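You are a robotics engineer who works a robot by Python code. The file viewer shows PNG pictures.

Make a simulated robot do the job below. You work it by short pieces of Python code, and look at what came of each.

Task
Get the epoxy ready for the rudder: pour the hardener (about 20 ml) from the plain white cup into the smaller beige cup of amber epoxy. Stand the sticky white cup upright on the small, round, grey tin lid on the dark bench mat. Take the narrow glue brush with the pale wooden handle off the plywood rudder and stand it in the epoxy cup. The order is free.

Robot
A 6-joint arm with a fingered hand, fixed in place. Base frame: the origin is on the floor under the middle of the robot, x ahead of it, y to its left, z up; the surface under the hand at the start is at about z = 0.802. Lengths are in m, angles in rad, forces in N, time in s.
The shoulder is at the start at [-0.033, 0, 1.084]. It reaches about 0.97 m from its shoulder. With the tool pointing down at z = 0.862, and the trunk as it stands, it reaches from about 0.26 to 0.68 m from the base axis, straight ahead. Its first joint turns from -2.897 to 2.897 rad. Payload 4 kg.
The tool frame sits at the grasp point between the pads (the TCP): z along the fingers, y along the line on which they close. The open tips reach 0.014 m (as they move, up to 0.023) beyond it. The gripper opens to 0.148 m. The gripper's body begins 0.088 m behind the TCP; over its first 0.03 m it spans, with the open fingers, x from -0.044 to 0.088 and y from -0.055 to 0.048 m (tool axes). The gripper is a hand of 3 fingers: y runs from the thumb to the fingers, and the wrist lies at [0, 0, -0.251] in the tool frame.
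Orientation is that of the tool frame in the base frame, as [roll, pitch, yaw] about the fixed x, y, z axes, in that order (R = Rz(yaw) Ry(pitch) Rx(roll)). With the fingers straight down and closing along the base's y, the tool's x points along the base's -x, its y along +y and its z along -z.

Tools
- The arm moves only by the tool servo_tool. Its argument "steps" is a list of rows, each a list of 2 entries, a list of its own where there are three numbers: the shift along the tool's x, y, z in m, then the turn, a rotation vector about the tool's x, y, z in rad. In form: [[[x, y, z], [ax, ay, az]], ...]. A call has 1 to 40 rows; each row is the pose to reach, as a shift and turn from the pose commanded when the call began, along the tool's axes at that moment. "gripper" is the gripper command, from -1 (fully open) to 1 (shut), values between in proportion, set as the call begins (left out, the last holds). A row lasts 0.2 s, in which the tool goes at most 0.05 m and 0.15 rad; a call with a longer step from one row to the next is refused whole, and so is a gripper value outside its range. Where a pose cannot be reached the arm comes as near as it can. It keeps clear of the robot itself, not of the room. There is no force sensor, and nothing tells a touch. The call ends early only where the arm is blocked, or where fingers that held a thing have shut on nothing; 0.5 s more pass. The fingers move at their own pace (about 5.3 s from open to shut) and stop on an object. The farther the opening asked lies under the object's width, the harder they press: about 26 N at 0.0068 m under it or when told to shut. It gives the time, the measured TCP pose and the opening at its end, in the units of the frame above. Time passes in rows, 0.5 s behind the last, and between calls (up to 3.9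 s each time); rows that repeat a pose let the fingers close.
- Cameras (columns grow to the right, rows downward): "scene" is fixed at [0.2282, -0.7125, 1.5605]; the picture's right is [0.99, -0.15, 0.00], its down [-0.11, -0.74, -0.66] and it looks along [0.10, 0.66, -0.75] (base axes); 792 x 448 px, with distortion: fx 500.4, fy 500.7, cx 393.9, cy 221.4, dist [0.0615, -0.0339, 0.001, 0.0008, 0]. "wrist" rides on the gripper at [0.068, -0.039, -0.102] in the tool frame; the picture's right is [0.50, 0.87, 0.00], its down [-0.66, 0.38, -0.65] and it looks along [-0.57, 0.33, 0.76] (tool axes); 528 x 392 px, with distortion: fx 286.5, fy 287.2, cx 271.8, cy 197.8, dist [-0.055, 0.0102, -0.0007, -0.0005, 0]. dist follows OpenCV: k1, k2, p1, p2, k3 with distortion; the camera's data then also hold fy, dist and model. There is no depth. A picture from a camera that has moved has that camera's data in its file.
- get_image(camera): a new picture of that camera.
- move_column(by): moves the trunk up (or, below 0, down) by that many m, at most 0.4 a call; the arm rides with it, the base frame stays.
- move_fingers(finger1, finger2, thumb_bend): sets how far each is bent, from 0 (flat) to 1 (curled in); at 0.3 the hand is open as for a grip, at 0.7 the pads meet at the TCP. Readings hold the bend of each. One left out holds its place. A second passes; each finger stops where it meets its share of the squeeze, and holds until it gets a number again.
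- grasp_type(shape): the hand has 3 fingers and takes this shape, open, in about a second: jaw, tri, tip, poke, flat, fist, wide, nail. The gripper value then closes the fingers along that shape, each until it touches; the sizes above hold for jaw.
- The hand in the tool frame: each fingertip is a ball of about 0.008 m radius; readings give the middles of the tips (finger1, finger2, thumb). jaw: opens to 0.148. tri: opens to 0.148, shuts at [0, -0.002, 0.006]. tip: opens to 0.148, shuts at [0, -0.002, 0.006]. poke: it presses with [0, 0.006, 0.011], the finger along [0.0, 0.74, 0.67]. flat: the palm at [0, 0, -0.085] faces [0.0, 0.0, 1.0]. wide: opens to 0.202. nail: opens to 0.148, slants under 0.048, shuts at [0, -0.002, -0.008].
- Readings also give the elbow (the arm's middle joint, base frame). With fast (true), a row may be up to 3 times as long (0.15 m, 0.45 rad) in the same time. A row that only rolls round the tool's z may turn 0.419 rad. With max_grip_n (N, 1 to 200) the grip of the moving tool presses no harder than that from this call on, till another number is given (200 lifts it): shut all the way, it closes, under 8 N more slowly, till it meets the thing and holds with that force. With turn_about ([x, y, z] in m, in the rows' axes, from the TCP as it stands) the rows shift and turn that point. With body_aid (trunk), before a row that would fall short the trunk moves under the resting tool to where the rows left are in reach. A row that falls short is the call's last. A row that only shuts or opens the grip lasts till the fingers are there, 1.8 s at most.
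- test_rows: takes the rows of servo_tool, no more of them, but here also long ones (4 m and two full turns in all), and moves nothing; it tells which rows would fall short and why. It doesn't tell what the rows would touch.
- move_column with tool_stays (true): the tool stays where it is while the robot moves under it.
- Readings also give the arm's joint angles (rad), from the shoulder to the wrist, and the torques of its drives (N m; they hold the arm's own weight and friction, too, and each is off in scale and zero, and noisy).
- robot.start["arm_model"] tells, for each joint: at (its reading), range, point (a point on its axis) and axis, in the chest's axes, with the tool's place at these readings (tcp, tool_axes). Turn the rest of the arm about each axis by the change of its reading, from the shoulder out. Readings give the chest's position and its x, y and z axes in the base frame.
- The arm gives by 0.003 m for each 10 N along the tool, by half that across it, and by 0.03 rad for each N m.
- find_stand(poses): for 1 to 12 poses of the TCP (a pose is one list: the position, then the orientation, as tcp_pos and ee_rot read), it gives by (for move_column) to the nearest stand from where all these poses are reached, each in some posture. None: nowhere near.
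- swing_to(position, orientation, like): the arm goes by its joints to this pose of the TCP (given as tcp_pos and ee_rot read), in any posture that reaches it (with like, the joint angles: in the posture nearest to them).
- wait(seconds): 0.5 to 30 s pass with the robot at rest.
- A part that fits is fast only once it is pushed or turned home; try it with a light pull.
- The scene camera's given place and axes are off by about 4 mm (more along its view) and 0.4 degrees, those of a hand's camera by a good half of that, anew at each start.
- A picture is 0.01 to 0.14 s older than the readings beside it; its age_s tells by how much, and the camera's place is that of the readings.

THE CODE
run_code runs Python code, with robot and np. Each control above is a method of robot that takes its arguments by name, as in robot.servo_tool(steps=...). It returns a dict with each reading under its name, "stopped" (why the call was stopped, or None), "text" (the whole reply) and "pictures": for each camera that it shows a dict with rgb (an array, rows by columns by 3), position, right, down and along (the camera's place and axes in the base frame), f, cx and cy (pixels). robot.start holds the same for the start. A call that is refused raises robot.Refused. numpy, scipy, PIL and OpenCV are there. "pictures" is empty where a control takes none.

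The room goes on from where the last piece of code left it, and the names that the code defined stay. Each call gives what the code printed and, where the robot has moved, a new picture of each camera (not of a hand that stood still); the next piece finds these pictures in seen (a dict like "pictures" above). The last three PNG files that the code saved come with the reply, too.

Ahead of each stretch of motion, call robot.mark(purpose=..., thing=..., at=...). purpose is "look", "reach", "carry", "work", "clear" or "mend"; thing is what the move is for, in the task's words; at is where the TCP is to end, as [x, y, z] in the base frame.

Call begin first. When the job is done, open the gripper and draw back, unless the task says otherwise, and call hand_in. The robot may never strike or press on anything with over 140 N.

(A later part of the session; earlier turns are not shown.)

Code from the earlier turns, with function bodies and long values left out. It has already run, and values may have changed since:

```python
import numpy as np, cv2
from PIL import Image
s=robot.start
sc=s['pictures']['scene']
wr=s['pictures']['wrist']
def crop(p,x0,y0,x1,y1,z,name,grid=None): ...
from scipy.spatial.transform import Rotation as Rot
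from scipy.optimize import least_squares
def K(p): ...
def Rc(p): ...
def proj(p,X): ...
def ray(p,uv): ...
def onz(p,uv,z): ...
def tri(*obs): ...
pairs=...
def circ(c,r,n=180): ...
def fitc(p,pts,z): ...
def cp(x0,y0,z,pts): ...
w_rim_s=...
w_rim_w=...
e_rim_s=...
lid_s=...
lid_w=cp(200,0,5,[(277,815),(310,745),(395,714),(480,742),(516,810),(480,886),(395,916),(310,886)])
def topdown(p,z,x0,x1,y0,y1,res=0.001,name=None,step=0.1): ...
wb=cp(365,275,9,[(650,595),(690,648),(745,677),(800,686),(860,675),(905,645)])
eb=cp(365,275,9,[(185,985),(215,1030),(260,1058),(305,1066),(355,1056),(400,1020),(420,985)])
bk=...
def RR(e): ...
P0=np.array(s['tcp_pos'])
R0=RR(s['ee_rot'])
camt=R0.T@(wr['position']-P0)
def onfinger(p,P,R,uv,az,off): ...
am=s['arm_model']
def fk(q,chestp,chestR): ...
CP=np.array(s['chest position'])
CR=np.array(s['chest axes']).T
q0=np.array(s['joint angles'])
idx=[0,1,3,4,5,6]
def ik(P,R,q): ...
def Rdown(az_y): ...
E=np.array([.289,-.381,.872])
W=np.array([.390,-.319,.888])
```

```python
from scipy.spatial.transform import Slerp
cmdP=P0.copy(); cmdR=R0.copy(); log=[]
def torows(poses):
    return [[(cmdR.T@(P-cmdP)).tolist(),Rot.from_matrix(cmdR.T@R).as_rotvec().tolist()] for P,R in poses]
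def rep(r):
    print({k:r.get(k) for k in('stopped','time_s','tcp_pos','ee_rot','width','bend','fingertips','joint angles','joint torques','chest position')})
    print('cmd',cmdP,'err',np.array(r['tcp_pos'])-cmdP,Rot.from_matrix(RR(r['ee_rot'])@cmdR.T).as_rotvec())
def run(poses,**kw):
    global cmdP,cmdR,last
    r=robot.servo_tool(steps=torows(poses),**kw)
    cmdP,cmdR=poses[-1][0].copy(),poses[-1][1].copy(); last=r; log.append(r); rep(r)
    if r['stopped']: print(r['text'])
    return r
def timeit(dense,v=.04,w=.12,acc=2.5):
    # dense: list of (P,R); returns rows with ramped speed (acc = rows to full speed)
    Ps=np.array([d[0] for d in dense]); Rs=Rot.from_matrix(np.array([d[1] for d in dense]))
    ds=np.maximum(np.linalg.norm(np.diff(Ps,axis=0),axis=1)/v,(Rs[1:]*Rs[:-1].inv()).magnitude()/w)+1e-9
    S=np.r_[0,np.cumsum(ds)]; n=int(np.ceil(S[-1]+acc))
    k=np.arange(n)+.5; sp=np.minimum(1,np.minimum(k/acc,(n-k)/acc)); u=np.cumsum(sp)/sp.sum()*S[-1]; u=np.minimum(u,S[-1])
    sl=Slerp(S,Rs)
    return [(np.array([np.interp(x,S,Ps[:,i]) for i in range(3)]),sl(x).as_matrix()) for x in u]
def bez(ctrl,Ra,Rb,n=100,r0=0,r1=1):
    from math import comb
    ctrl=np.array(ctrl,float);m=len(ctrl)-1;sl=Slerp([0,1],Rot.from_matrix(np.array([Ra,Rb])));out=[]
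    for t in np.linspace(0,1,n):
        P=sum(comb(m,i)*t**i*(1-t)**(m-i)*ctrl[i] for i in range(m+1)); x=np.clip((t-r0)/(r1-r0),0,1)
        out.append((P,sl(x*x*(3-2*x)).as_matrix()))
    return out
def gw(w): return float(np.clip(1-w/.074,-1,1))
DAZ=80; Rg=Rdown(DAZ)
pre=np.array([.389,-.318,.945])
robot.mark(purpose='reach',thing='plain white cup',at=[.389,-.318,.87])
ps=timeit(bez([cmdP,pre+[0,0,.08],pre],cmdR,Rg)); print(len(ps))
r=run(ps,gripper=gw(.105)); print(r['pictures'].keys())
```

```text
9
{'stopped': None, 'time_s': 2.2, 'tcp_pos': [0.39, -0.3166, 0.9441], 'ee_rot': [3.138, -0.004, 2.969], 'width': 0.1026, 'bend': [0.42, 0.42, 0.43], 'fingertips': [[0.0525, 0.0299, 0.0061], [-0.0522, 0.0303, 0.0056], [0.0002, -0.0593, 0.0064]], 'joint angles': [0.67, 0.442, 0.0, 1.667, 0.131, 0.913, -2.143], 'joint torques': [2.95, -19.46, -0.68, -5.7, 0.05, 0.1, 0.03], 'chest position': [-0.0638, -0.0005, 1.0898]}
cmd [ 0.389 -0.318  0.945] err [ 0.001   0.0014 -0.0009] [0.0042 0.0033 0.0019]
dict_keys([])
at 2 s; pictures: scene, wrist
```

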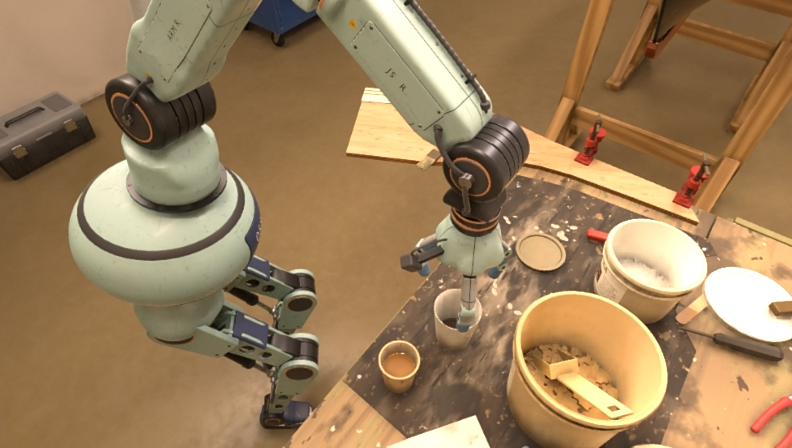

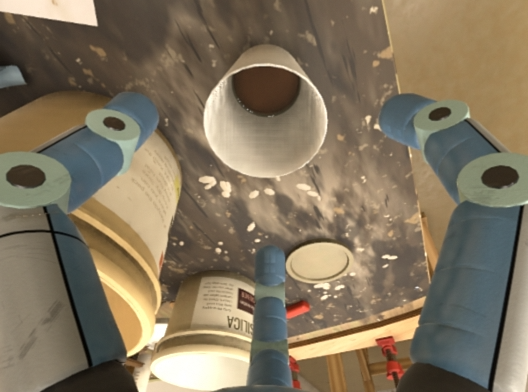

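```python
sc1=seen['scene'];wr1=seen['wrist'];r1=last
print({k:v for k,v in wr1.items() if k!='rgb'})
crop(wr1,185,30,385,220,6,'a.png',10)
crop(wr1,230,170,430,330,6,'b.png',10)
crop(sc1,390,200,530,360,7,'c.png',10)
for a,b in pairs: print(proj(wr1,onz(wr,b,.802)))
P1=np.array(r1['tcp_pos']);R1=RR(r1['ee_rot'])
for t in r1['fingertips']:
    X=P1+R1@np.array(t); print('tip',proj(sc1,X),proj(wr1,X))
```

```text
{'position': array([ 0.3168, -0.3435,  1.0443]), 'right': array([-0.343 ,  0.9394,  0.0044]), 'down': array([0.7126, 0.2572, 0.6528]), 'along': array([ 0.6121,  0.227 , -0.7575]), 'f': 286.5, 'cx': 271.8, 'cy': 197.8, 'fy': 287.2, 'dist': array([-0.055 ,  0.0102, -0.0007, -0.0005,  0.    ]), 'model': 'radial', 'age_s': 0.041}
[[268.329  191.1565]]
[[252.9723 193.9828]]
[[302.4369 186.2094]]
[[311.2886 193.3052]]
[[367.4986 118.0806]]
[[377.1283 125.9038]]
[[362.8973 178.8483]]
[[276.9535 177.7844]]
[[272.5965 154.8715]]
[[339.091 287.215]]
[[351.6356 274.4991]]
[[359.4362 249.7399]]
tip [[427.0522 272.4986]] [[402.9569 112.9656]]
tip [[496.3625 273.8514]] [[271.6648 257.6877]]
tip [[465.7433 325.9449]] [[142.0494 114.3343]]
at 2 s; pictures: a.png, b.png, c.png
```

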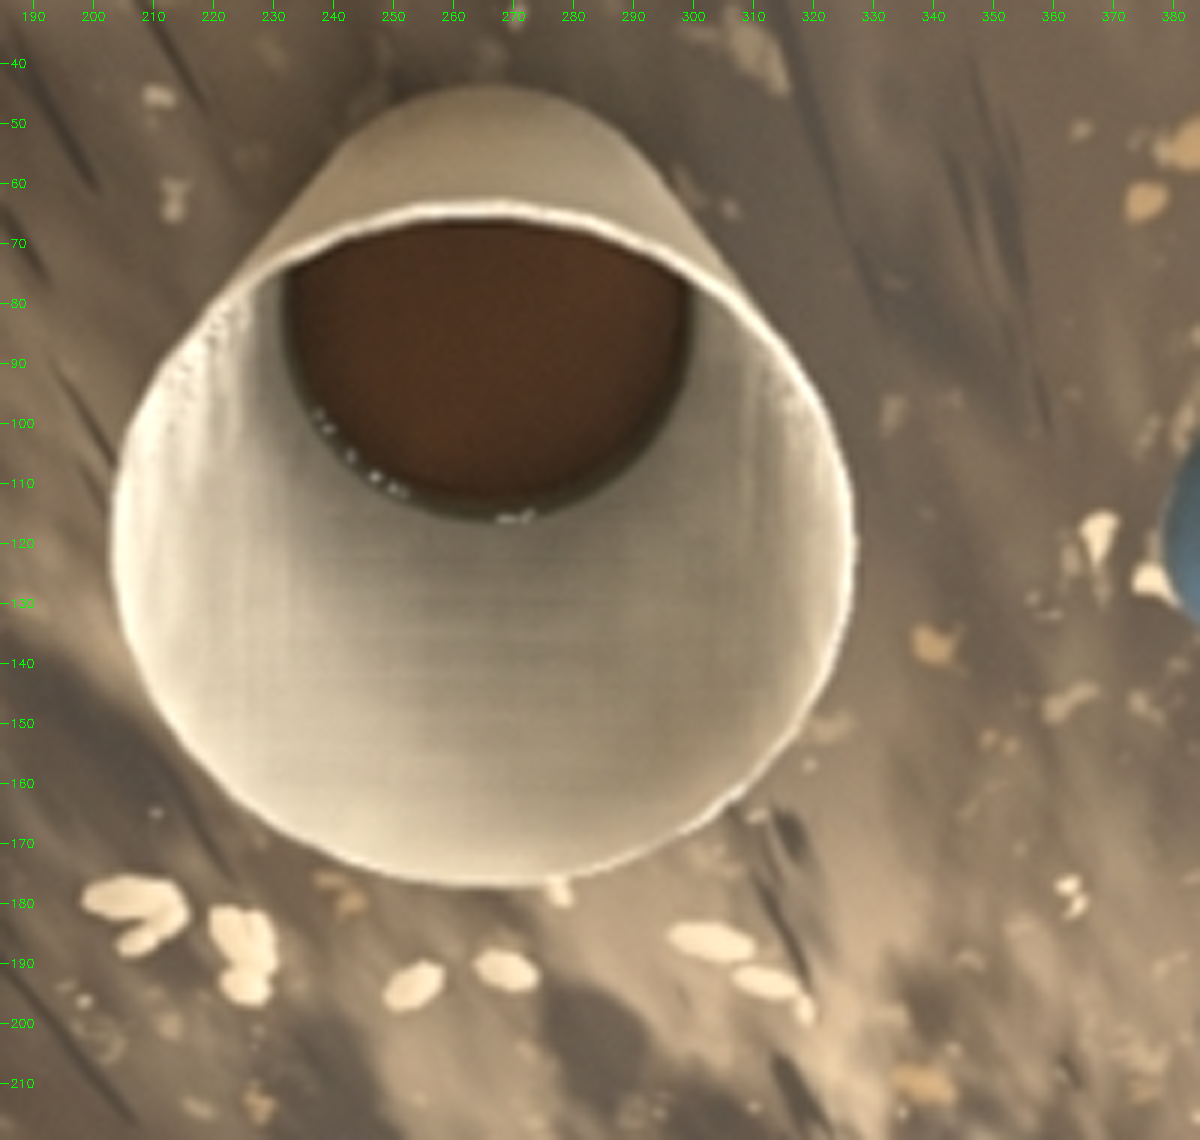

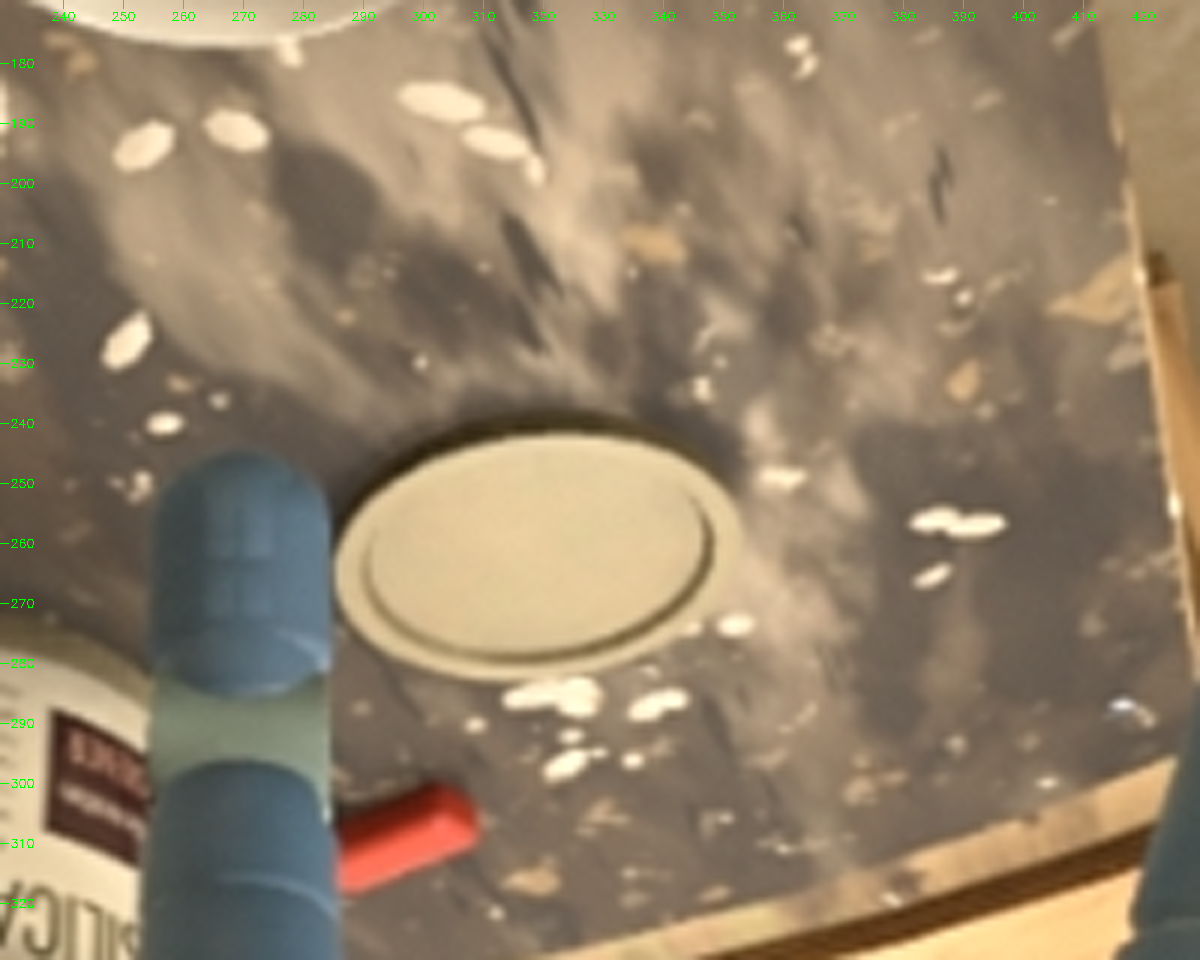

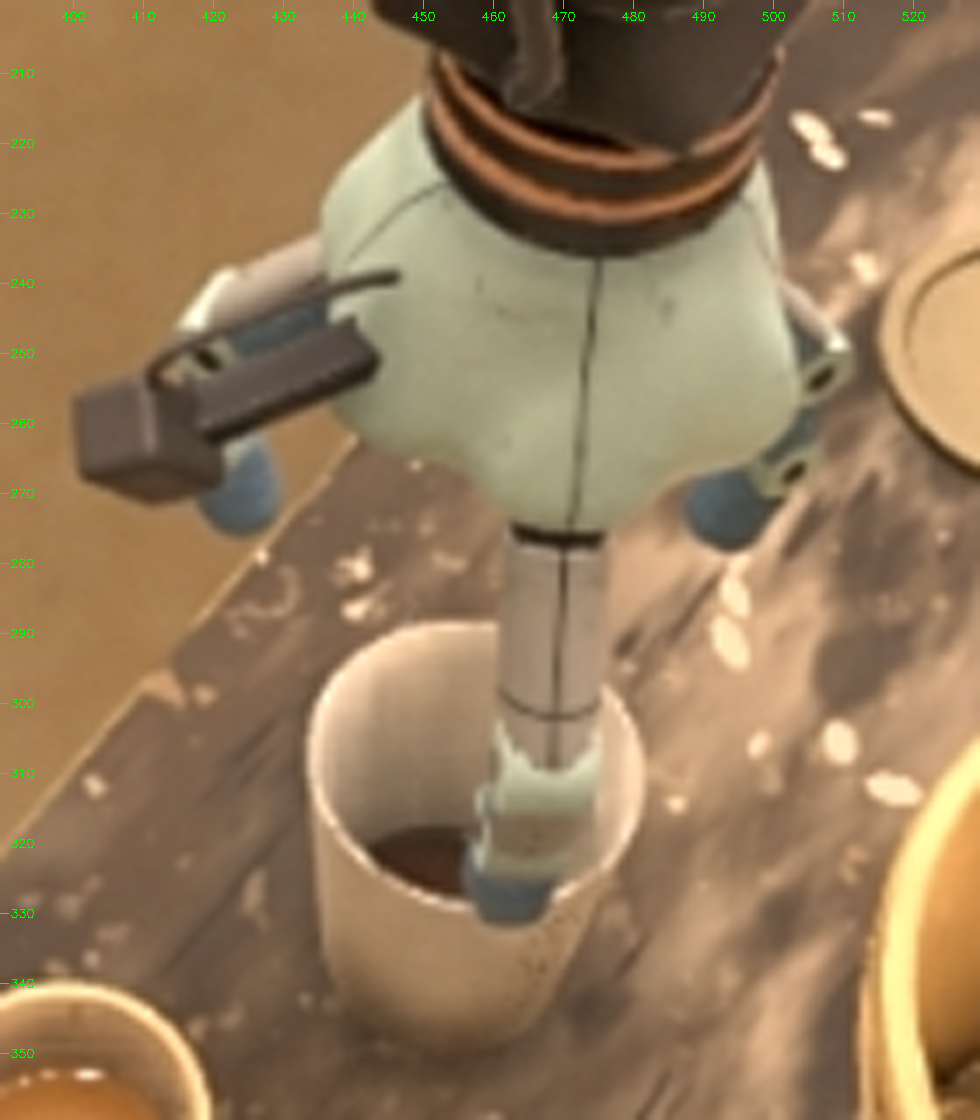

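```python
w1=[(269,191.2),(253.3,193.7),(303,186.3),(312,193.3),(367.7,118),(377,126),(362.8,178.7),(277.5,178),None,(339,286.8),(352,273.6),(359.6,249)]
Xs=[];us=[]
for (a,b),c in zip(pairs,w1):
    if c is None: continue
    X,e=tri((wr,b),(wr1,c)); print(X,e)
    Xs.append((onz(wr,b,.802)+onz(wr1,c,.802))/2);us.append(a)
for t,u in zip(s['fingertips'],[(416.3,148.3),(532,137.3),(504.5,218)]): Xs.append(P0+R0@np.array(t));us.append(u)
for t,u in zip(r1['fingertips'],[(423.7,270.3),(493.5,272.7),(462.2,325.5)]): Xs.append(P1+R1@np.array(t));us.append(u)
Xs=np.array(Xs);us=np.array(us)
def adj(p,x):
    q=dict(p);D=Rot.from_rotvec(x[:3]).as_matrix()
    for k in('right','down','along'):q[k]=D@p[k]
    q['position']=p['position']+x[3:6];return q
rr=least_squares(lambda x:np.r_[((proj(adj(sc,x),Xs)-us)/np.r_[[.5]*11,[1.2]*6][:,None]).ravel(),x[:3]/.007,x[3:]/.005],np.zeros(6))
xs=rr.x;print(xs,(proj(adj(sc,xs),Xs)-us).round(1).tolist())
SC=adj(sc,xs)
w_rim_1=cp(185,30,6,[(110,540),(130,425),(200,320),(330,232),(480,201),(620,222),(740,290),(825,410),(857,545),(825,680),(740,800),(620,867),(480,889),(340,865),(200,770),(130,660)])
wb1=cp(185,30,6,[(350,135),(410,100),(490,84),(560,96),(620,130)])
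for z in (.88,.885,.89,.895):print(z,fitc(SC,w_rim_s,z),fitc(wr,w_rim_w,z),fitc(wr1,w_rim_1,z))
print('wbase',fitc(SC,wb,.802),fitc(wr1,wb1,.802))
print('ebase',fitc(SC,eb,.802))
for z in (.865,.87,.875):print(z,fitc(SC,e_rim_s,z))
lid_1=cp(230,170,6,[(333,570),(390,485),(470,446),(570,431),(680,452),(745,535),(700,622),(620,665),(520,682),(400,655)])
for z in (.806,.808,.81):print('lid',z,fitc(SC,lid_s,z),fitc(wr,lid_w,z),fitc(wr1,lid_1,z))
print('f1 dist',onfinger(wr1,P1,R1,(440.5,113.5),30,.0085),'mid',onfinger(wr1,P1,R1,(499.5,176.3),30,.0085))
print('th dist',onfinger(wr1,P1,R1,(114,124),-90,.0085),'mid',onfinger(wr1,P1,R1,(25,176.5),-90,.0085))
```

```text
[ 0.5047 -0.2774  0.8021] [array([0.2, 0. ]), array([-0.3, -0. ])]
[ 0.5148 -0.2921  0.801 ] [array([0.1, 0. ]), array([-0.2, -0. ])]
[ 0.4855 -0.2453  0.8025] [array([0.2, 0. ]), array([-0.3,  0. ])]
[ 0.4913 -0.2319  0.8023] [array([ 0.2, -0. ]), array([-0.3,  0.1])]
[ 0.3932 -0.2217  0.8021] [array([ 0.1, -0. ]), array([-0.1,  0.1])]
[ 0.3969 -0.2091  0.8021] [array([-0.,  0.]), array([ 0.1, -0. ])]
[ 0.4549 -0.1886  0.8015] [array([-0.,  0.]), array([ 0., -0.])]
[ 0.4843 -0.2751  0.8028] [array([0.2, 0. ]), array([-0.3,  0. ])]
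[ 0.6495 -0.1097  0.8005] [array([-0.,  0.]), array([ 0., -0.])]
[ 0.6137 -0.1078  0.7992] [array([ 0.2, -0. ]), array([-0.3,  0. ])]
[ 0.5597 -0.1281  0.7998] [array([ 0.1, -0. ]), array([-0.2,  0. ])]
[-0.0088 -0.0091 -0.0011 -0.0011  0.0019  0.0026] [[-0.0, -0.0], [0.3, 0.2], [0.1, 0.2], [0.3, 0.7], [0.0, 0.0], [0.1, -0.2], [0.1, -0.1], [0.1, -0.2], [-0.5, -0.2], [0.0, 0.1], [0.1, -0.2], [0.2, -0.8], [-0.3, 0.1], [-0.5, -0.2], [-0.4, 0.6], [-1.2, -0.2], [-0.7, -1.1]]
0.88 (array([ 0.3944, -0.3154,  0.0376]), np.float64(0.0004616570624506461)) (array([ 0.3938, -0.3193,  0.0385]), np.float64(0.00030680293485362)) (array([ 0.3969, -0.3179,  0.0389]), np.float64(0.0005008832459460211))
0.885 (array([ 0.3931, -0.3183,  0.0373]), np.float64(0.0004582781084786075)) (array([ 0.393 , -0.3195,  0.038 ]), np.float64(0.00030292818197268784)) (array([ 0.3944, -0.3187,  0.0377]), np.float64(0.0004856402989872055))
0.89 (array([ 0.3919, -0.3212,  0.0371]), np.float64(0.00045489915446975115)) (array([ 0.3922, -0.3198,  0.0375]), np.float64(0.000299053429119657)) (array([ 0.392 , -0.3195,  0.0365]), np.float64(0.000470397352079481))
0.895 (array([ 0.3907, -0.324 ,  0.0368]), np.float64(0.0004515202005033192)) (array([ 0.3914, -0.3201,  0.037 ]), np.float64(0.00029517867627164296)) (array([ 0.3896, -0.3202,  0.0353]), np.float64(0.0004551544051372772))
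wbase (array([ 0.3918, -0.32  ,  0.0281]), np.float64(0.00023607696350983962)) (array([ 0.3951, -0.3186,  0.0298]), np.float64(9.747790475480439e-05))
ebase (array([ 0.2906, -0.3827,  0.0217]), np.float64(0.00013572384671943494))
0.865 (array([ 0.2912, -0.379 ,  0.0313]), np.float64(0.0003614295754158364))
0.87 (array([ 0.2908, -0.3814,  0.0311]), np.float64(0.00035884104288254684))
0.875 (array([ 0.2903, -0.3838,  0.0309]), np.float64(0.0003562525103071694))
lid 0.806 (array([ 0.5978, -0.1708,  0.0463]), np.float64(0.0007910262008505239)) (array([ 0.5978, -0.1711,  0.0473]), np.float64(0.00039956835437237465)) (array([ 0.5999, -0.1688,  0.0472]), np.float64(0.0005947349630680832))
lid 0.808 (array([ 0.5968, -0.1722,  0.0462]), np.float64(0.0007889366788404739)) (array([ 0.5967, -0.1719,  0.0471]), np.float64(0.00039786770163242197)) (array([ 0.5975, -0.1702,  0.0468]), np.float64(0.0005897434822242156))
lid 0.81 (array([ 0.5958, -0.1736,  0.0461]), np.float64(0.0007868471570125768)) (array([ 0.5955, -0.1726,  0.0469]), np.float64(0.00039616704893256915)) (array([ 0.5952, -0.1717,  0.0464]), np.float64(0.0005847520010106924))
f1 dist [ 0.0665 -0.0163] mid [ 0.0657 -0.0487]
th dist [ 0.0615 -0.0186] mid [ 0.0681 -0.0504]
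at 2 s; pictures: none, as the robot has not moved
```

```python
W=np.array([.3926,-.3195,.8875]);E=np.array([.2906,-.3827,.8725]);L=np.array([.5965,-.172,.8085])
G=np.array([.3922,-.320,.867])
robot.mark(purpose='reach',thing='plain white cup',at=G.tolist())
r=run(timeit(bez([cmdP,G+[0,0,.05],G],cmdR,Rg),v=.03,acc=2),gripper=gw(.088))
if not r['stopped'] and np.linalg.norm(np.array(r['tcp_pos'])-G)<.004:
    r=run([(G,Rg)],gripper=1,max_grip_n=6); print(r['text'])
```

```text
{'stopped': None, 'time_s': 3.7, 'tcp_pos': [0.3948, -0.3197, 0.8661], 'ee_rot': [3.138, -0.002, 2.969], 'width': 0.0861, 'bend': [0.47, 0.47, 0.47], 'fingertips': [[0.0438, 0.0244, 0.0057], [-0.0436, 0.0244, 0.0056], [0.0002, -0.052, 0.0059]], 'joint angles': [0.656, 0.576, 0.0, 1.689, 0.148, 0.756, -2.155], 'joint torques': [3.03, -20.51, -1.38, -5.5, 0.01, 0.06, 0.07], 'chest position': [-0.0638, -0.0005, 1.0898]}
cmd [ 0.3922 -0.32    0.867 ] err [ 0.0026  0.0003 -0.0009] [0.0039 0.0013 0.0019]
{'stopped': None, 'time_s': 5.2, 'tcp_pos': [0.3948, -0.3197, 0.8662], 'ee_rot': [3.138, -0.002, 2.969], 'width': 0.0622, 'bend': [0.53, 0.53, 0.53], 'fingertips': [[0.0336, 0.0201, 0.0059], [-0.0342, 0.0181, 0.0061], [-0.0004, -0.0378, 0.0059]], 'joint angles': [0.656, 0.574, 0.0, 1.691, 0.148, 0.756, -2.155], 'joint torques': [3.19, -19.66, -1.24, -5.46, 0.12, 0.17, 0.02], 'chest position': [-0.0638, -0.0005, 1.0898]}
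cmd [ 0.3922 -0.32    0.867 ] err [ 0.0026  0.0003 -0.0008] [0.0039 0.0013 0.0019]
time_s: 5.2
tcp_pos: [0.3948, -0.3197, 0.8662]
ee_rot: [3.138, -0.002, 2.969]
width: 0.0622
shape: jaw
bend: [0.53, 0.53, 0.53]
fingertips: [[0.0336, 0.0201, 0.0059], [-0.0342, 0.0181, 0.0061], [-0.0004, -0.0378, 0.0059]]
joint angles: [0.656, 0.574, 0.0, 1.691, 0.148, 0.756, -2.155]
joint torques: [3.19, -19.66, -1.24, -5.46, 0.12, 0.17, 0.02]
elbow: [0.1986, -0.147, 1.3431]
joints allow a turn about the tool's z of: [5.061, -0.873]
trunk travel left (down, up): [-0.236, 0.08]
chest position: [-0.0638, -0.0005, 1.0898]
chest axes: [[0.9867, 0.0, -0.1627], [0.0, 1.0, 0.0], [0.1627, 0.0, 0.9867]]
at 5 s; pictures: scene, wrist
```

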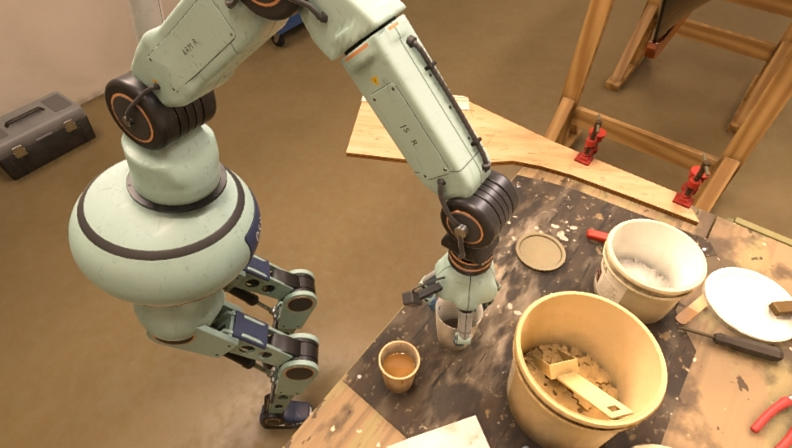

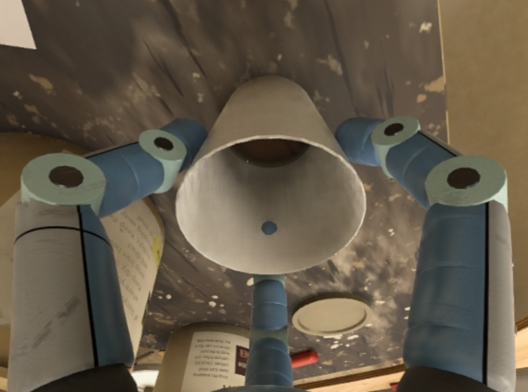

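```python
wr2=seen['wrist'];sc2=seen['scene'];r2=last
def pose(r): return np.array(r['tcp_pos']),RR(r['ee_rot'])
def overlay(p,curves,box,z,name):
    x0,y0,x1,y1=box
    im=cv2.resize(np.ascontiguousarray(p['rgb'][y0:y1,x0:x1]),None,fx=z,fy=z,interpolation=cv2.INTER_CUBIC)
    for c in curves:
        for u in proj(p,c):
            if abs(u).max()<5000: cv2.circle(im,(int(round((u[0]-x0+.5)*z-.5)),int(round((u[1]-y0+.5)*z-.5))),1,(0,255,0),-1)
    Image.fromarray(im).save(name)
P2,R2=pose(r2)
c=np.array([.3942,-.3197,.8875])
overlay(wr2,[circ(c,.037,60),circ([c[0],c[1],.802],.028,60)],(140,50,400,300),4,'a.png')
d=np.array([np.cos(np.radians(DAZ)),np.sin(np.radians(DAZ)),0]); axp=np.cross([0,0,1],d)
lipT=np.array([0,.037,-.0213])
def pourpose(t,lip):
    R=Rot.from_rotvec(axp*np.radians(t)).as_matrix()@Rg
    return (np.array(lip)-R@lipT,R)
# volume that stays in the cup against tilt
rng=np.random.default_rng(0);Q=rng.uniform([-.037,-.037,.002],[.037,.037,.0855],(400000,3));Q=Q[np.hypot(Q[:,0],Q[:,1])<.027+.009*Q[:,2]/.0855];dv=.074*.074*.0835/400000*1e6
for t in range(50,90,4):
    up=np.array([0,-np.sin(np.radians(t)),np.cos(np.radians(t))]);print(t,round((Q@up<np.array([0,.036,.0855])@up).sum()*dv,1))
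ps=[(G+[0,0,.09],Rg)]+[pourpose(t,E-d*.008+[0,0,h]) for t,h in((30,.08),(60,.03),(80,.015),(90,.015),(100,.015),(105,.015),(110,.015),(115,.015),(120,.02))]
print(robot.test_rows(steps=torows(ps))['text'])
```

```text
50 116.8
54 98.4
58 79.5
62 61.6
66 45.6
70 31.3
74 18.9
78 8.8
82 1.7
86 0.0
every row is in reach
fingertips at the last pose, as now bent (base frame): [[0.253, -0.4, 0.92], [0.32, -0.412, 0.921], [0.292, -0.378, 0.971]]
at 5 s; pictures: scene, wrist, a.png
```

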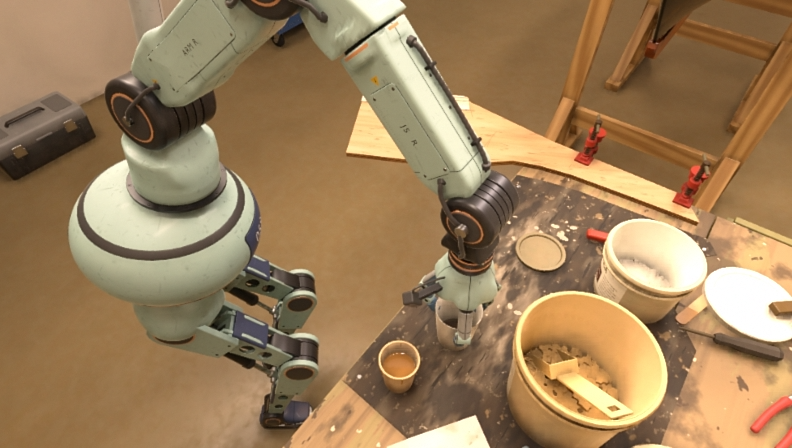

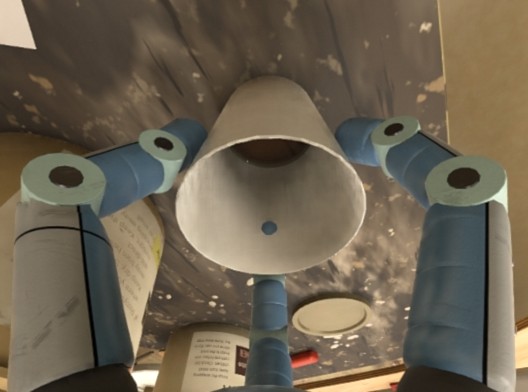

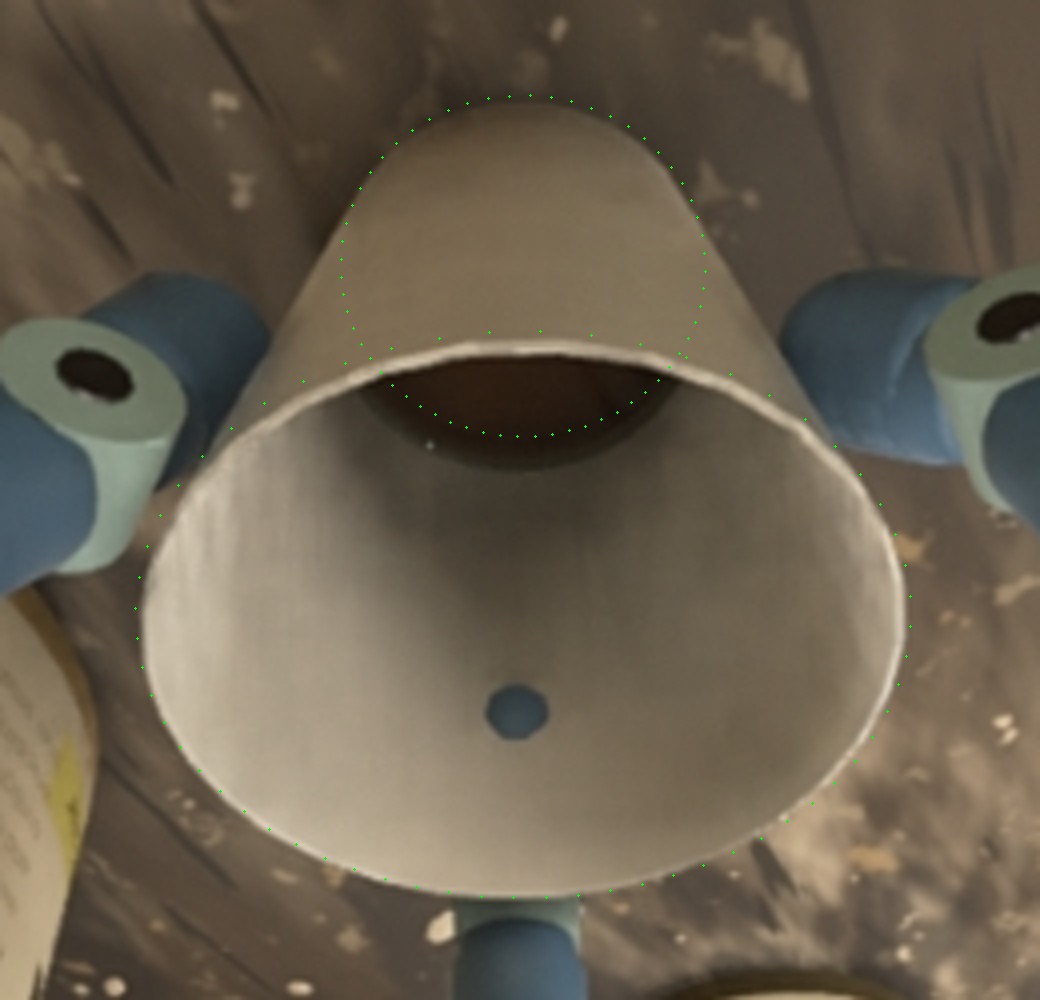

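```python
print('sheet corner',tri((SC,(475.5,415.3)),(wr1,(97,25)),(wr2,(36,49))))
cupT=np.vstack([circ([0,0,-.0213+h],.037-.009*h/.0855,36) for h in np.linspace(0,.0855,12)])
def handT(r,rm=.068,rd=None):
    rd=rd or r+.013
    out=[]
    for az in(30,150,-90):
        u=np.array([np.cos(np.radians(az)),np.sin(np.radians(az)),0])
        J=[(.04,-.095),(rm,-.05),(rd,-.017),(r,.006)]
        for a,b in zip(J,J[1:]):
            for t in np.linspace(0,1,6): out.append(u*(a[0]*(1-t)+b[0]*t)+[0,0,a[1]*(1-t)+b[1]*t])
    return np.array(out)
epo=np.vstack([circ([E[0],E[1],.802+h],.0217+.0093*h/.0705,48) for h in np.linspace(0,.0705,12)])
from scipy.spatial import cKDTree
et=cKDTree(epo)
def clear(P,R):
    return round(et.query(P+cupT@R.T)[0].min(),3),round(et.query(P+handT(.039)@R.T)[0].min()-.011,3)
Pp,Rp=pourpose(62,E-d*.008+[0,0,.026])
path1=timeit(bez([cmdP,G+[0,0,.08],Pp+[.06,0,.04],Pp],cmdR,Rp,r0=.12),v=.025,w=.11,acc=3)
for P,R in path1: print(P,round(np.degrees(np.arccos(-R[2,2]))),clear(P,R),(P+cupT@R.T)[:,2].min().round(3))
for t,h in((72,.018),(80,.015),(90,.015),(100,.015),(110,.016),(115,.018)):
    P,R=pourpose(t,E-d*.008+[0,0,h]);print(t,P,clear(P,R),'palm',P+R@[0,.045,-.088],P+R@[0,.048,-.136],'flange',P+R@[0,.035,-.18],'wrist',P+R@[0,0,-.251])
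```

```text
sheet corner (array([ 0.3972, -0.4533,  0.8012]), [array([ 0.1, -0.1]), array([-0.1,  0.3]), array([ 0. , -0.7])])
[ 0.3922 -0.3201  0.8711] 0 (np.float64(0.053), np.float64(0.053)) 0.807
[ 0.3914 -0.3216  0.8833] 0 (np.float64(0.053), np.float64(0.054)) 0.819
[ 0.388  -0.3283  0.9024] 1 (np.float64(0.049), np.float64(0.055)) 0.838
[ 0.3808 -0.3414  0.92  ] 6 (np.float64(0.036), np.float64(0.059)) 0.853
[ 0.3739 -0.3528  0.9293] 12 (np.float64(0.024), np.float64(0.053)) 0.861
[ 0.3671 -0.3632  0.9352] 18 (np.float64(0.014), np.float64(0.049)) 0.865
[ 0.3602 -0.373   0.939 ] 25 (np.float64(0.01), np.float64(0.045)) 0.869
[ 0.3528 -0.3824  0.9415] 31 (np.float64(0.01), np.float64(0.043)) 0.872
[ 0.3449 -0.3915  0.9426] 37 (np.float64(0.013), np.float64(0.043)) 0.875
[ 0.3361 -0.4004  0.9426] 43 (np.float64(0.018), np.float64(0.044)) 0.877
[ 0.3259 -0.4092  0.941 ] 50 (np.float64(0.024), np.float64(0.042)) 0.878
[ 0.3129 -0.4178  0.937 ] 56 (np.float64(0.026), np.float64(0.034)) 0.878
[ 0.2969 -0.4243  0.9296] 61 (np.float64(0.022), np.float64(0.028)) 0.874
[ 0.2864 -0.4261  0.9234] 62 (np.float64(0.017), np.float64(0.025)) 0.868
[ 0.2829 -0.4262  0.9212] 62 (np.float64(0.016), np.float64(0.025)) 0.866
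72 [ 0.2837 -0.4218  0.9191] (np.float64(0.013), np.float64(0.021)) palm [ 0.3007 -0.3257  0.9035] [ 0.3087 -0.2798  0.9155] flange [ 0.3153 -0.2425  0.9414] wrist [ 0.3252 -0.1867  0.9967]
80 [ 0.2845 -0.4176  0.9202] (np.float64(0.013), np.float64(0.019)) palm [ 0.3009 -0.3245  0.8912] [ 0.3092 -0.2775  0.8966] flange [ 0.3163 -0.237   0.917 ] wrist [ 0.3274 -0.1741  0.9638]
90 [ 0.2855 -0.4116  0.9245] (np.float64(0.018), np.float64(0.019)) palm [ 0.3008 -0.3249  0.8795] [ 0.3091 -0.2776  0.8765] flange [ 0.3168 -0.2343  0.8895] wrist [ 0.3291 -0.1644  0.9245]
100 [ 0.2867 -0.4049  0.9276] (np.float64(0.021), np.float64(0.018)) palm [ 0.3004 -0.3273  0.868 ] [ 0.3085 -0.2812  0.8567] flange [ 0.3164 -0.2363  0.8619] wrist [ 0.3296 -0.1615  0.8841]
110 [ 0.2879 -0.3978  0.9306] (np.float64(0.024), np.float64(0.017)) palm [ 0.2996 -0.3315  0.8582] [ 0.3073 -0.2881  0.8389] flange [ 0.3152 -0.243   0.8361] wrist [ 0.3289 -0.1655  0.8447]
115 [ 0.2886 -0.3942  0.933 ] (np.float64(0.025), np.float64(0.018)) palm [ 0.2991 -0.3344  0.8551] [ 0.3065 -0.2928  0.8321] flange [ 0.3143 -0.2481  0.8252] wrist [ 0.3281 -0.1702  0.827 ]
at 5 s; pictures: none, as the robot has not moved
```

```python
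path1=timeit(bez([cmdP,G+[0,0,.10],Pp+[.06,0,.05],Pp],cmdR,Rp,r0=.12),v=.025,w=.11,acc=3)
print(min(clear(*p)[0] for p in path1),len(path1))
robot.mark(purpose='carry',thing='plain white cup of hardener',at=Pp.tolist())
r=run(path1)
```

```text
0.016 16
{'stopped': None, 'time_s': 8.7, 'tcp_pos': [0.2829, -0.4278, 0.9207], 'ee_rot': [-2.059, 0.003, 2.965], 'width': 0.062, 'bend': [0.53, 0.54, 0.53], 'fingertips': [[0.0336, 0.0201, 0.0059], [-0.0342, 0.0181, 0.0061], [-0.0004, -0.0378, 0.0059]], 'joint angles': [0.531, 0.534, 0.0, 2.136, -1.712, 0.922, -0.356], 'joint torques': [2.53, -18.07, -0.93, -3.49, -0.23, 1.15, -0.04], 'chest position': [-0.0637, -0.0006, 1.0898]}
cmd [ 0.2829 -0.4262  0.9212] err [-0.     -0.0016 -0.0005] [-0.001  -0.0029 -0.0021]
at 9 s; pictures: scene, wrist
```

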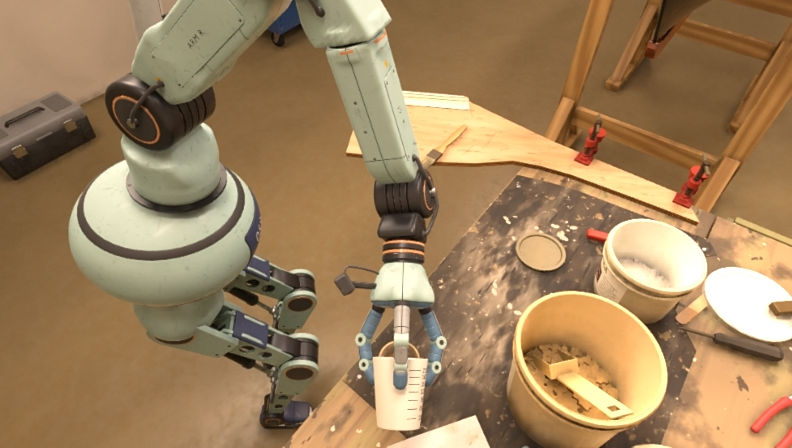

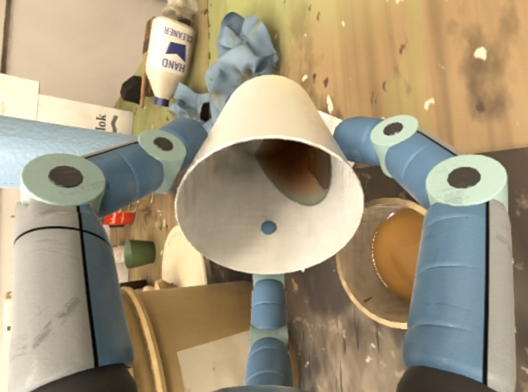

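```python
wr3=seen['wrist'];sc3=adj(seen['scene'],xs);r3=last;P3,R3=pose(r3)
lip=P3+R3@lipT;print(lip)
overlay(wr3,[circ(E,.031,60),P3+circ([0,0,-.0213],.037,60)@R3.T,np.array([[lip[0],lip[1],z] for z in np.linspace(lip[2],.845,12)])],(220,110,460,350),4,'a.png')
overlay(sc3,[circ(E,.031,40),P3+circ([0,0,-.0213],.037,40)@R3.T],(340,310,470,440),7,'b.png')
```

```text
[ 0.2893 -0.3922  0.898 ]
at 9 s; pictures: a.png, b.png
```

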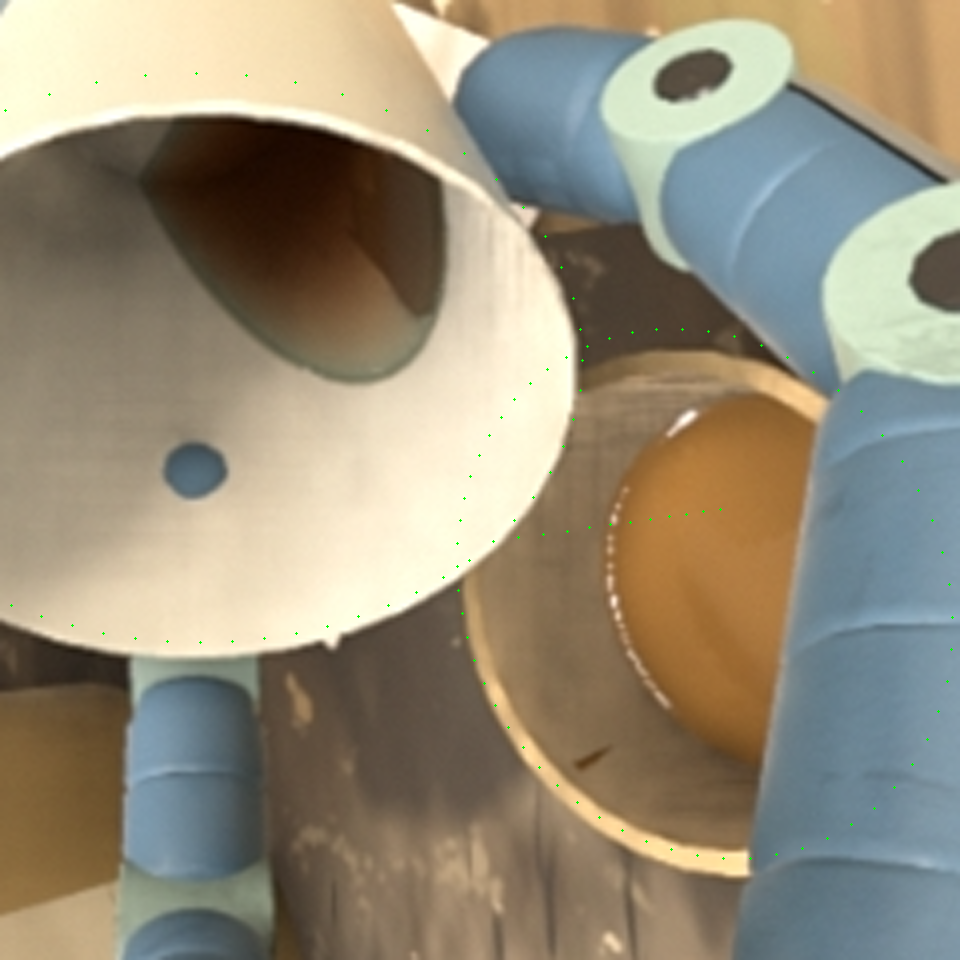

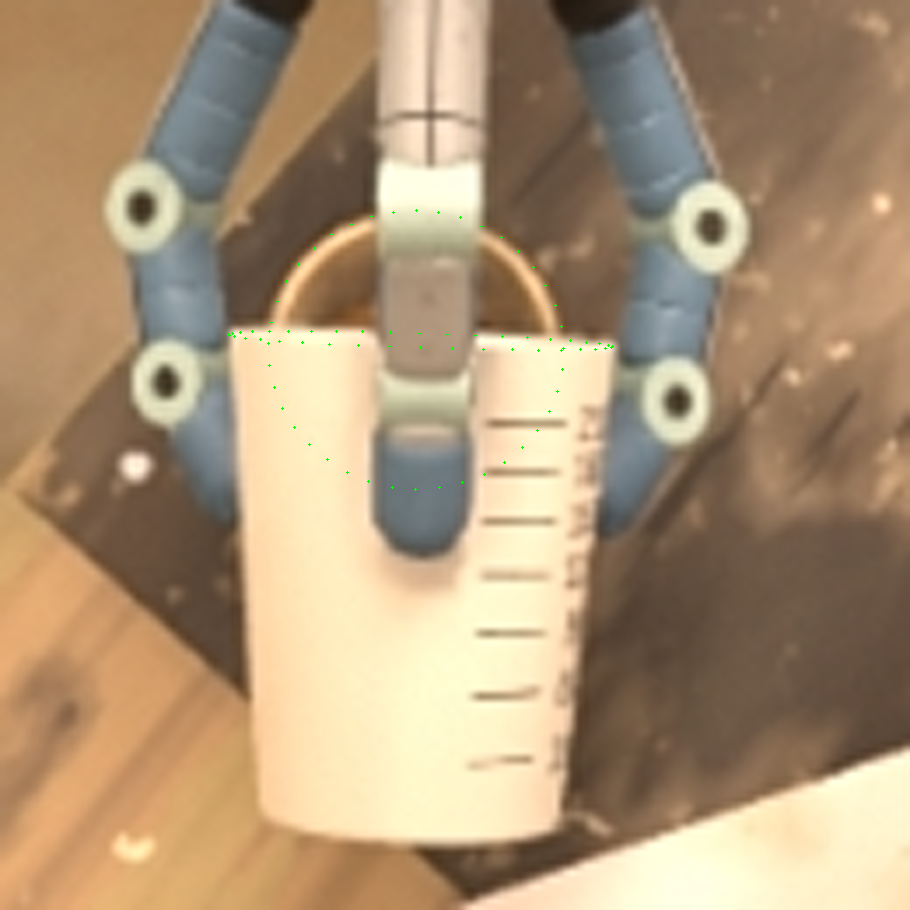

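```python
ts=[64,67,70,72,74,76,78,80,82,84,86,88,91,94,97,100,103,105]
ps=[pourpose(t,E-d*np.interp(t,[62,72,105],[.008,.005,.003])+[0,0,np.interp(t,[62,72,80,105],[.026,.018,.014,.015])]) for t in ts]
robot.mark(purpose='work',thing='pour the hardener into the epoxy cup',at=ps[-1][0].tolist())
r=run(ps+[ps[-1]]*4)
```

```text
{'stopped': None, 'time_s': 13.3, 'tcp_pos': [0.2877, -0.3993, 0.9295], 'ee_rot': [-1.31, 0.004, 2.97], 'width': 0.0619, 'bend': [0.53, 0.54, 0.53], 'fingertips': [[0.0354, 0.0187, 0.0059], [-0.0332, 0.0184, 0.0058], [-0.0004, -0.0378, 0.0059]], 'joint angles': [0.384, 0.981, 0.0, 2.0, -1.775, 1.77, 0.009], 'joint torques': [2.42, -21.16, -1.02, -1.18, -0.03, 1.2, -0.01], 'chest position': [-0.0638, -0.0005, 1.0898]}
cmd [ 0.2882 -0.3965  0.9288] err [-0.0005 -0.0028  0.0007] [ 0.0003 -0.0041  0.0029]
at 14 s; pictures: scene, wrist
```

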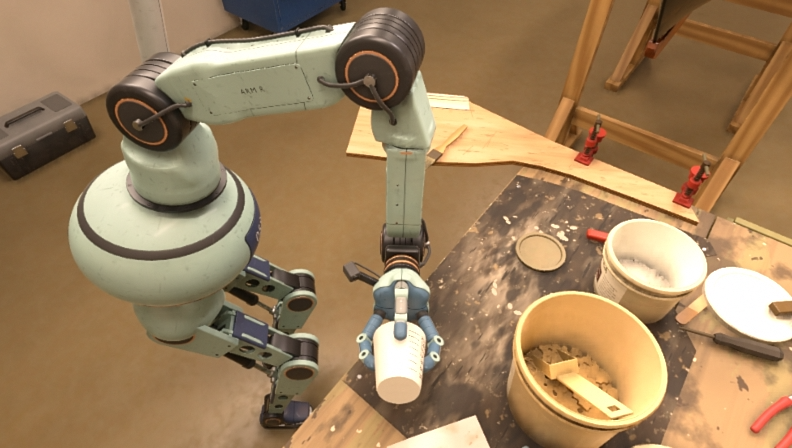

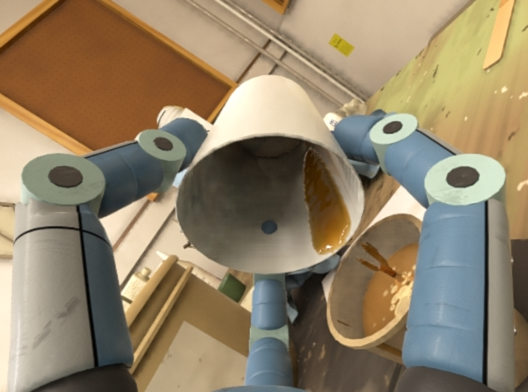

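```python
wr4=seen['wrist']
crop(wr4,220,110,460,370,4,'a.png')
g=robot.get_image(camera='wrist');wr5=g['pictures']['wrist'];print(g['text'][:200])
crop(wr5,220,110,460,370,4,'b.png')
```

```text
taken
at 18 s; pictures: a.png, b.png
```

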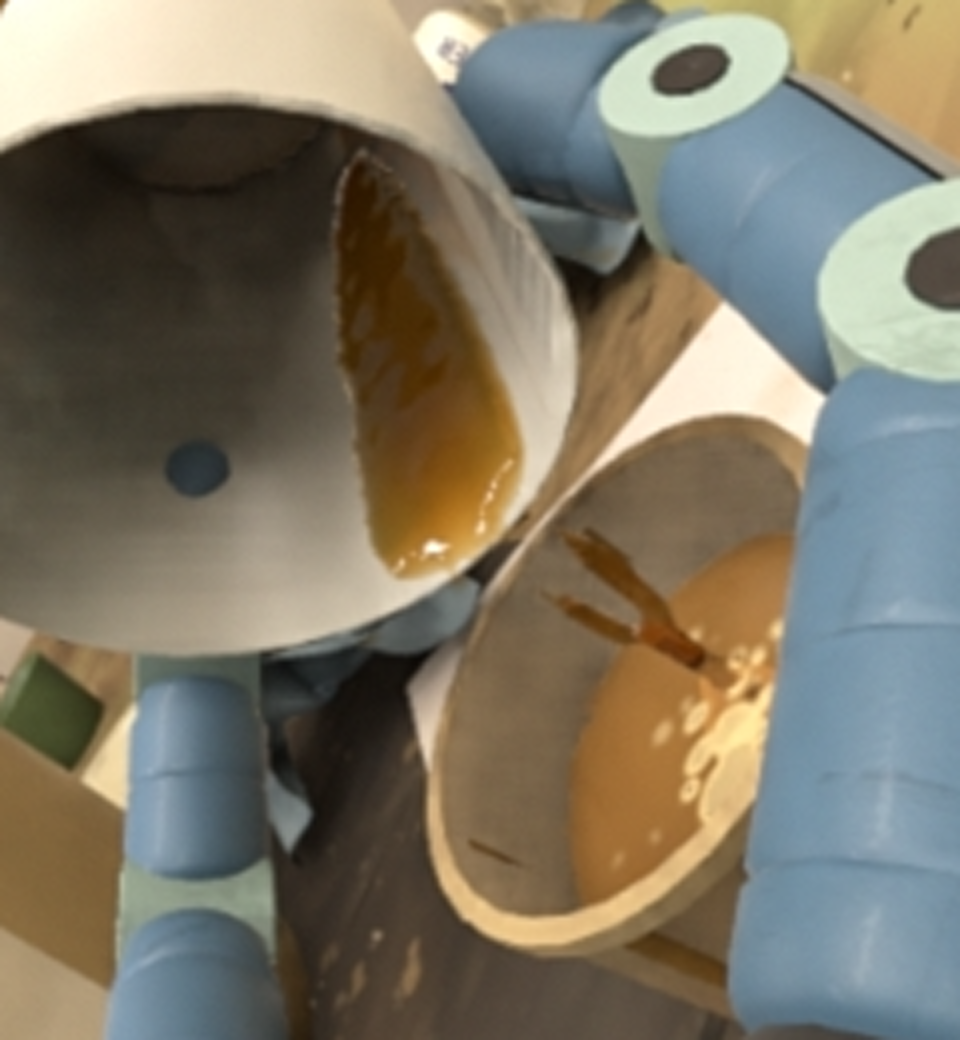

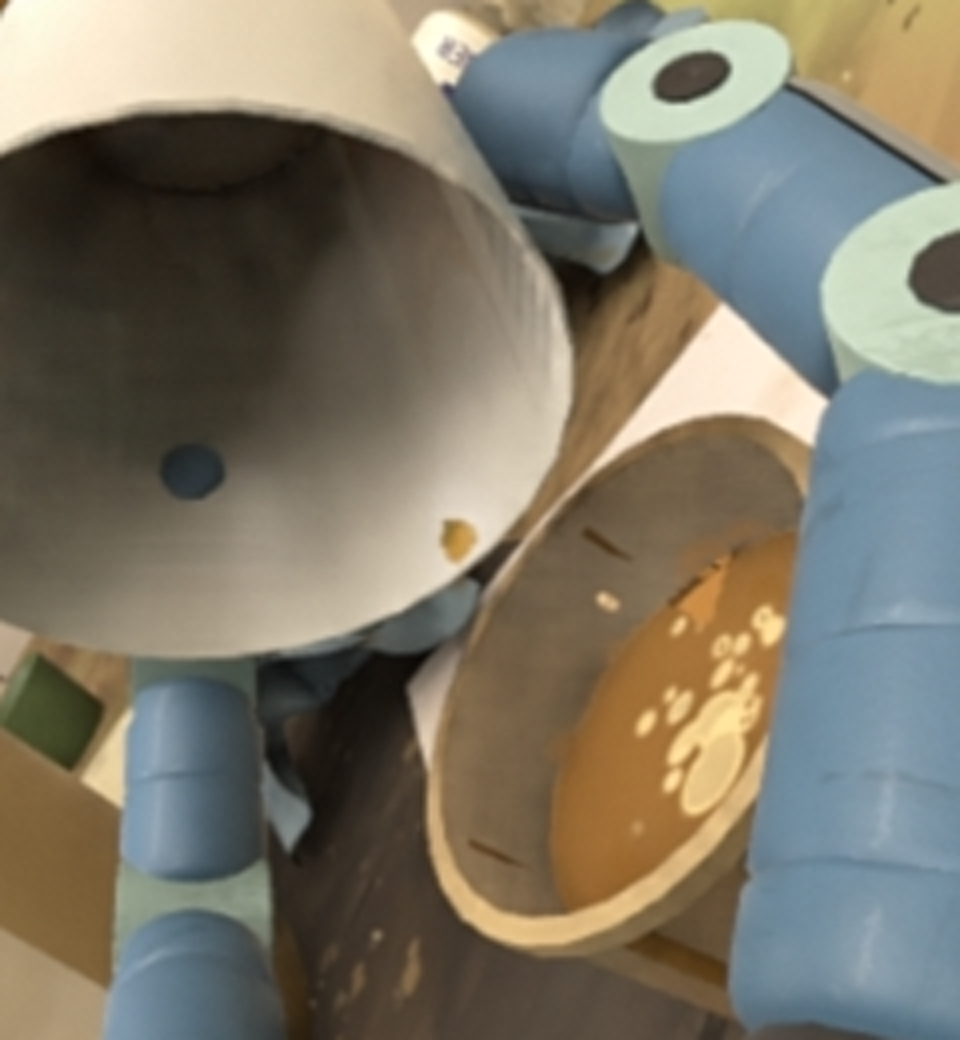

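```python
crop(sc,495,205,725,448,5,'a.png',10)
bk_w=cp(0,0,2,[(28,110),(55,32),(140,-3),(260,20),(340,95),(378,195),(350,280),(260,328),(180,312)])
tb_w=cp(0,0,2,[(302,430),(330,390),(385,381),(440,405),(469,455),(440,493),(390,500),(330,478)])
tb_s=[(602,250),(612,229),(640,219),(675,227),(700,248),(707,268),(695,289),(668,296),(635,288),(610,271)]
for z in(.92,.94,.96,.98):print(z,fitc(SC,bk,z),fitc(wr,bk_w,z))
for z in(.89,.91,.93,.95):print(z,fitc(SC,tb_s,z),fitc(wr,tb_w,z))
```

```text
0.92 (array([ 0.5463, -0.432 ,  0.1027]), np.float64(0.00546741661003769)) (array([ 0.5509, -0.4593,  0.1064]), np.float64(0.005316059138841589))
0.94 (array([ 0.5364, -0.4406,  0.0995]), np.float64(0.0052973929665922626)) (array([ 0.5385, -0.4526,  0.1004]), np.float64(0.005017320222219054))
0.96 (array([ 0.5264, -0.4493,  0.0963]), np.float64(0.005127369321126354)) (array([ 0.526 , -0.446 ,  0.0944]), np.float64(0.004718581302002034))
0.98 (array([ 0.5165, -0.458 ,  0.0931]), np.float64(0.004957345675403693)) (array([ 0.5135, -0.4394,  0.0884]), np.float64(0.004419842385409753))
0.89 (array([ 0.7391, -0.2654,  0.0821]), np.float64(0.005300991389952478)) (array([ 0.7511, -0.2752,  0.0811]), np.float64(0.0022408448915031687))
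0.91 (array([ 0.7239, -0.2786,  0.0796]), np.float64(0.0051434900557788404)) (array([ 0.7293, -0.2786,  0.0769]), np.float64(0.0021247088533693087))
0.93 (array([ 0.7087, -0.2919,  0.0772]), np.float64(0.004985988720765028)) (array([ 0.7074, -0.282 ,  0.0727]), np.float64(0.0020085728152902244))
0.95 (array([ 0.6935, -0.3051,  0.0748]), np.float64(0.004828487385224123)) (array([ 0.6855, -0.2855,  0.0685]), np.float64(0.0018924367773223566))
at 18 s; pictures: a.png
```

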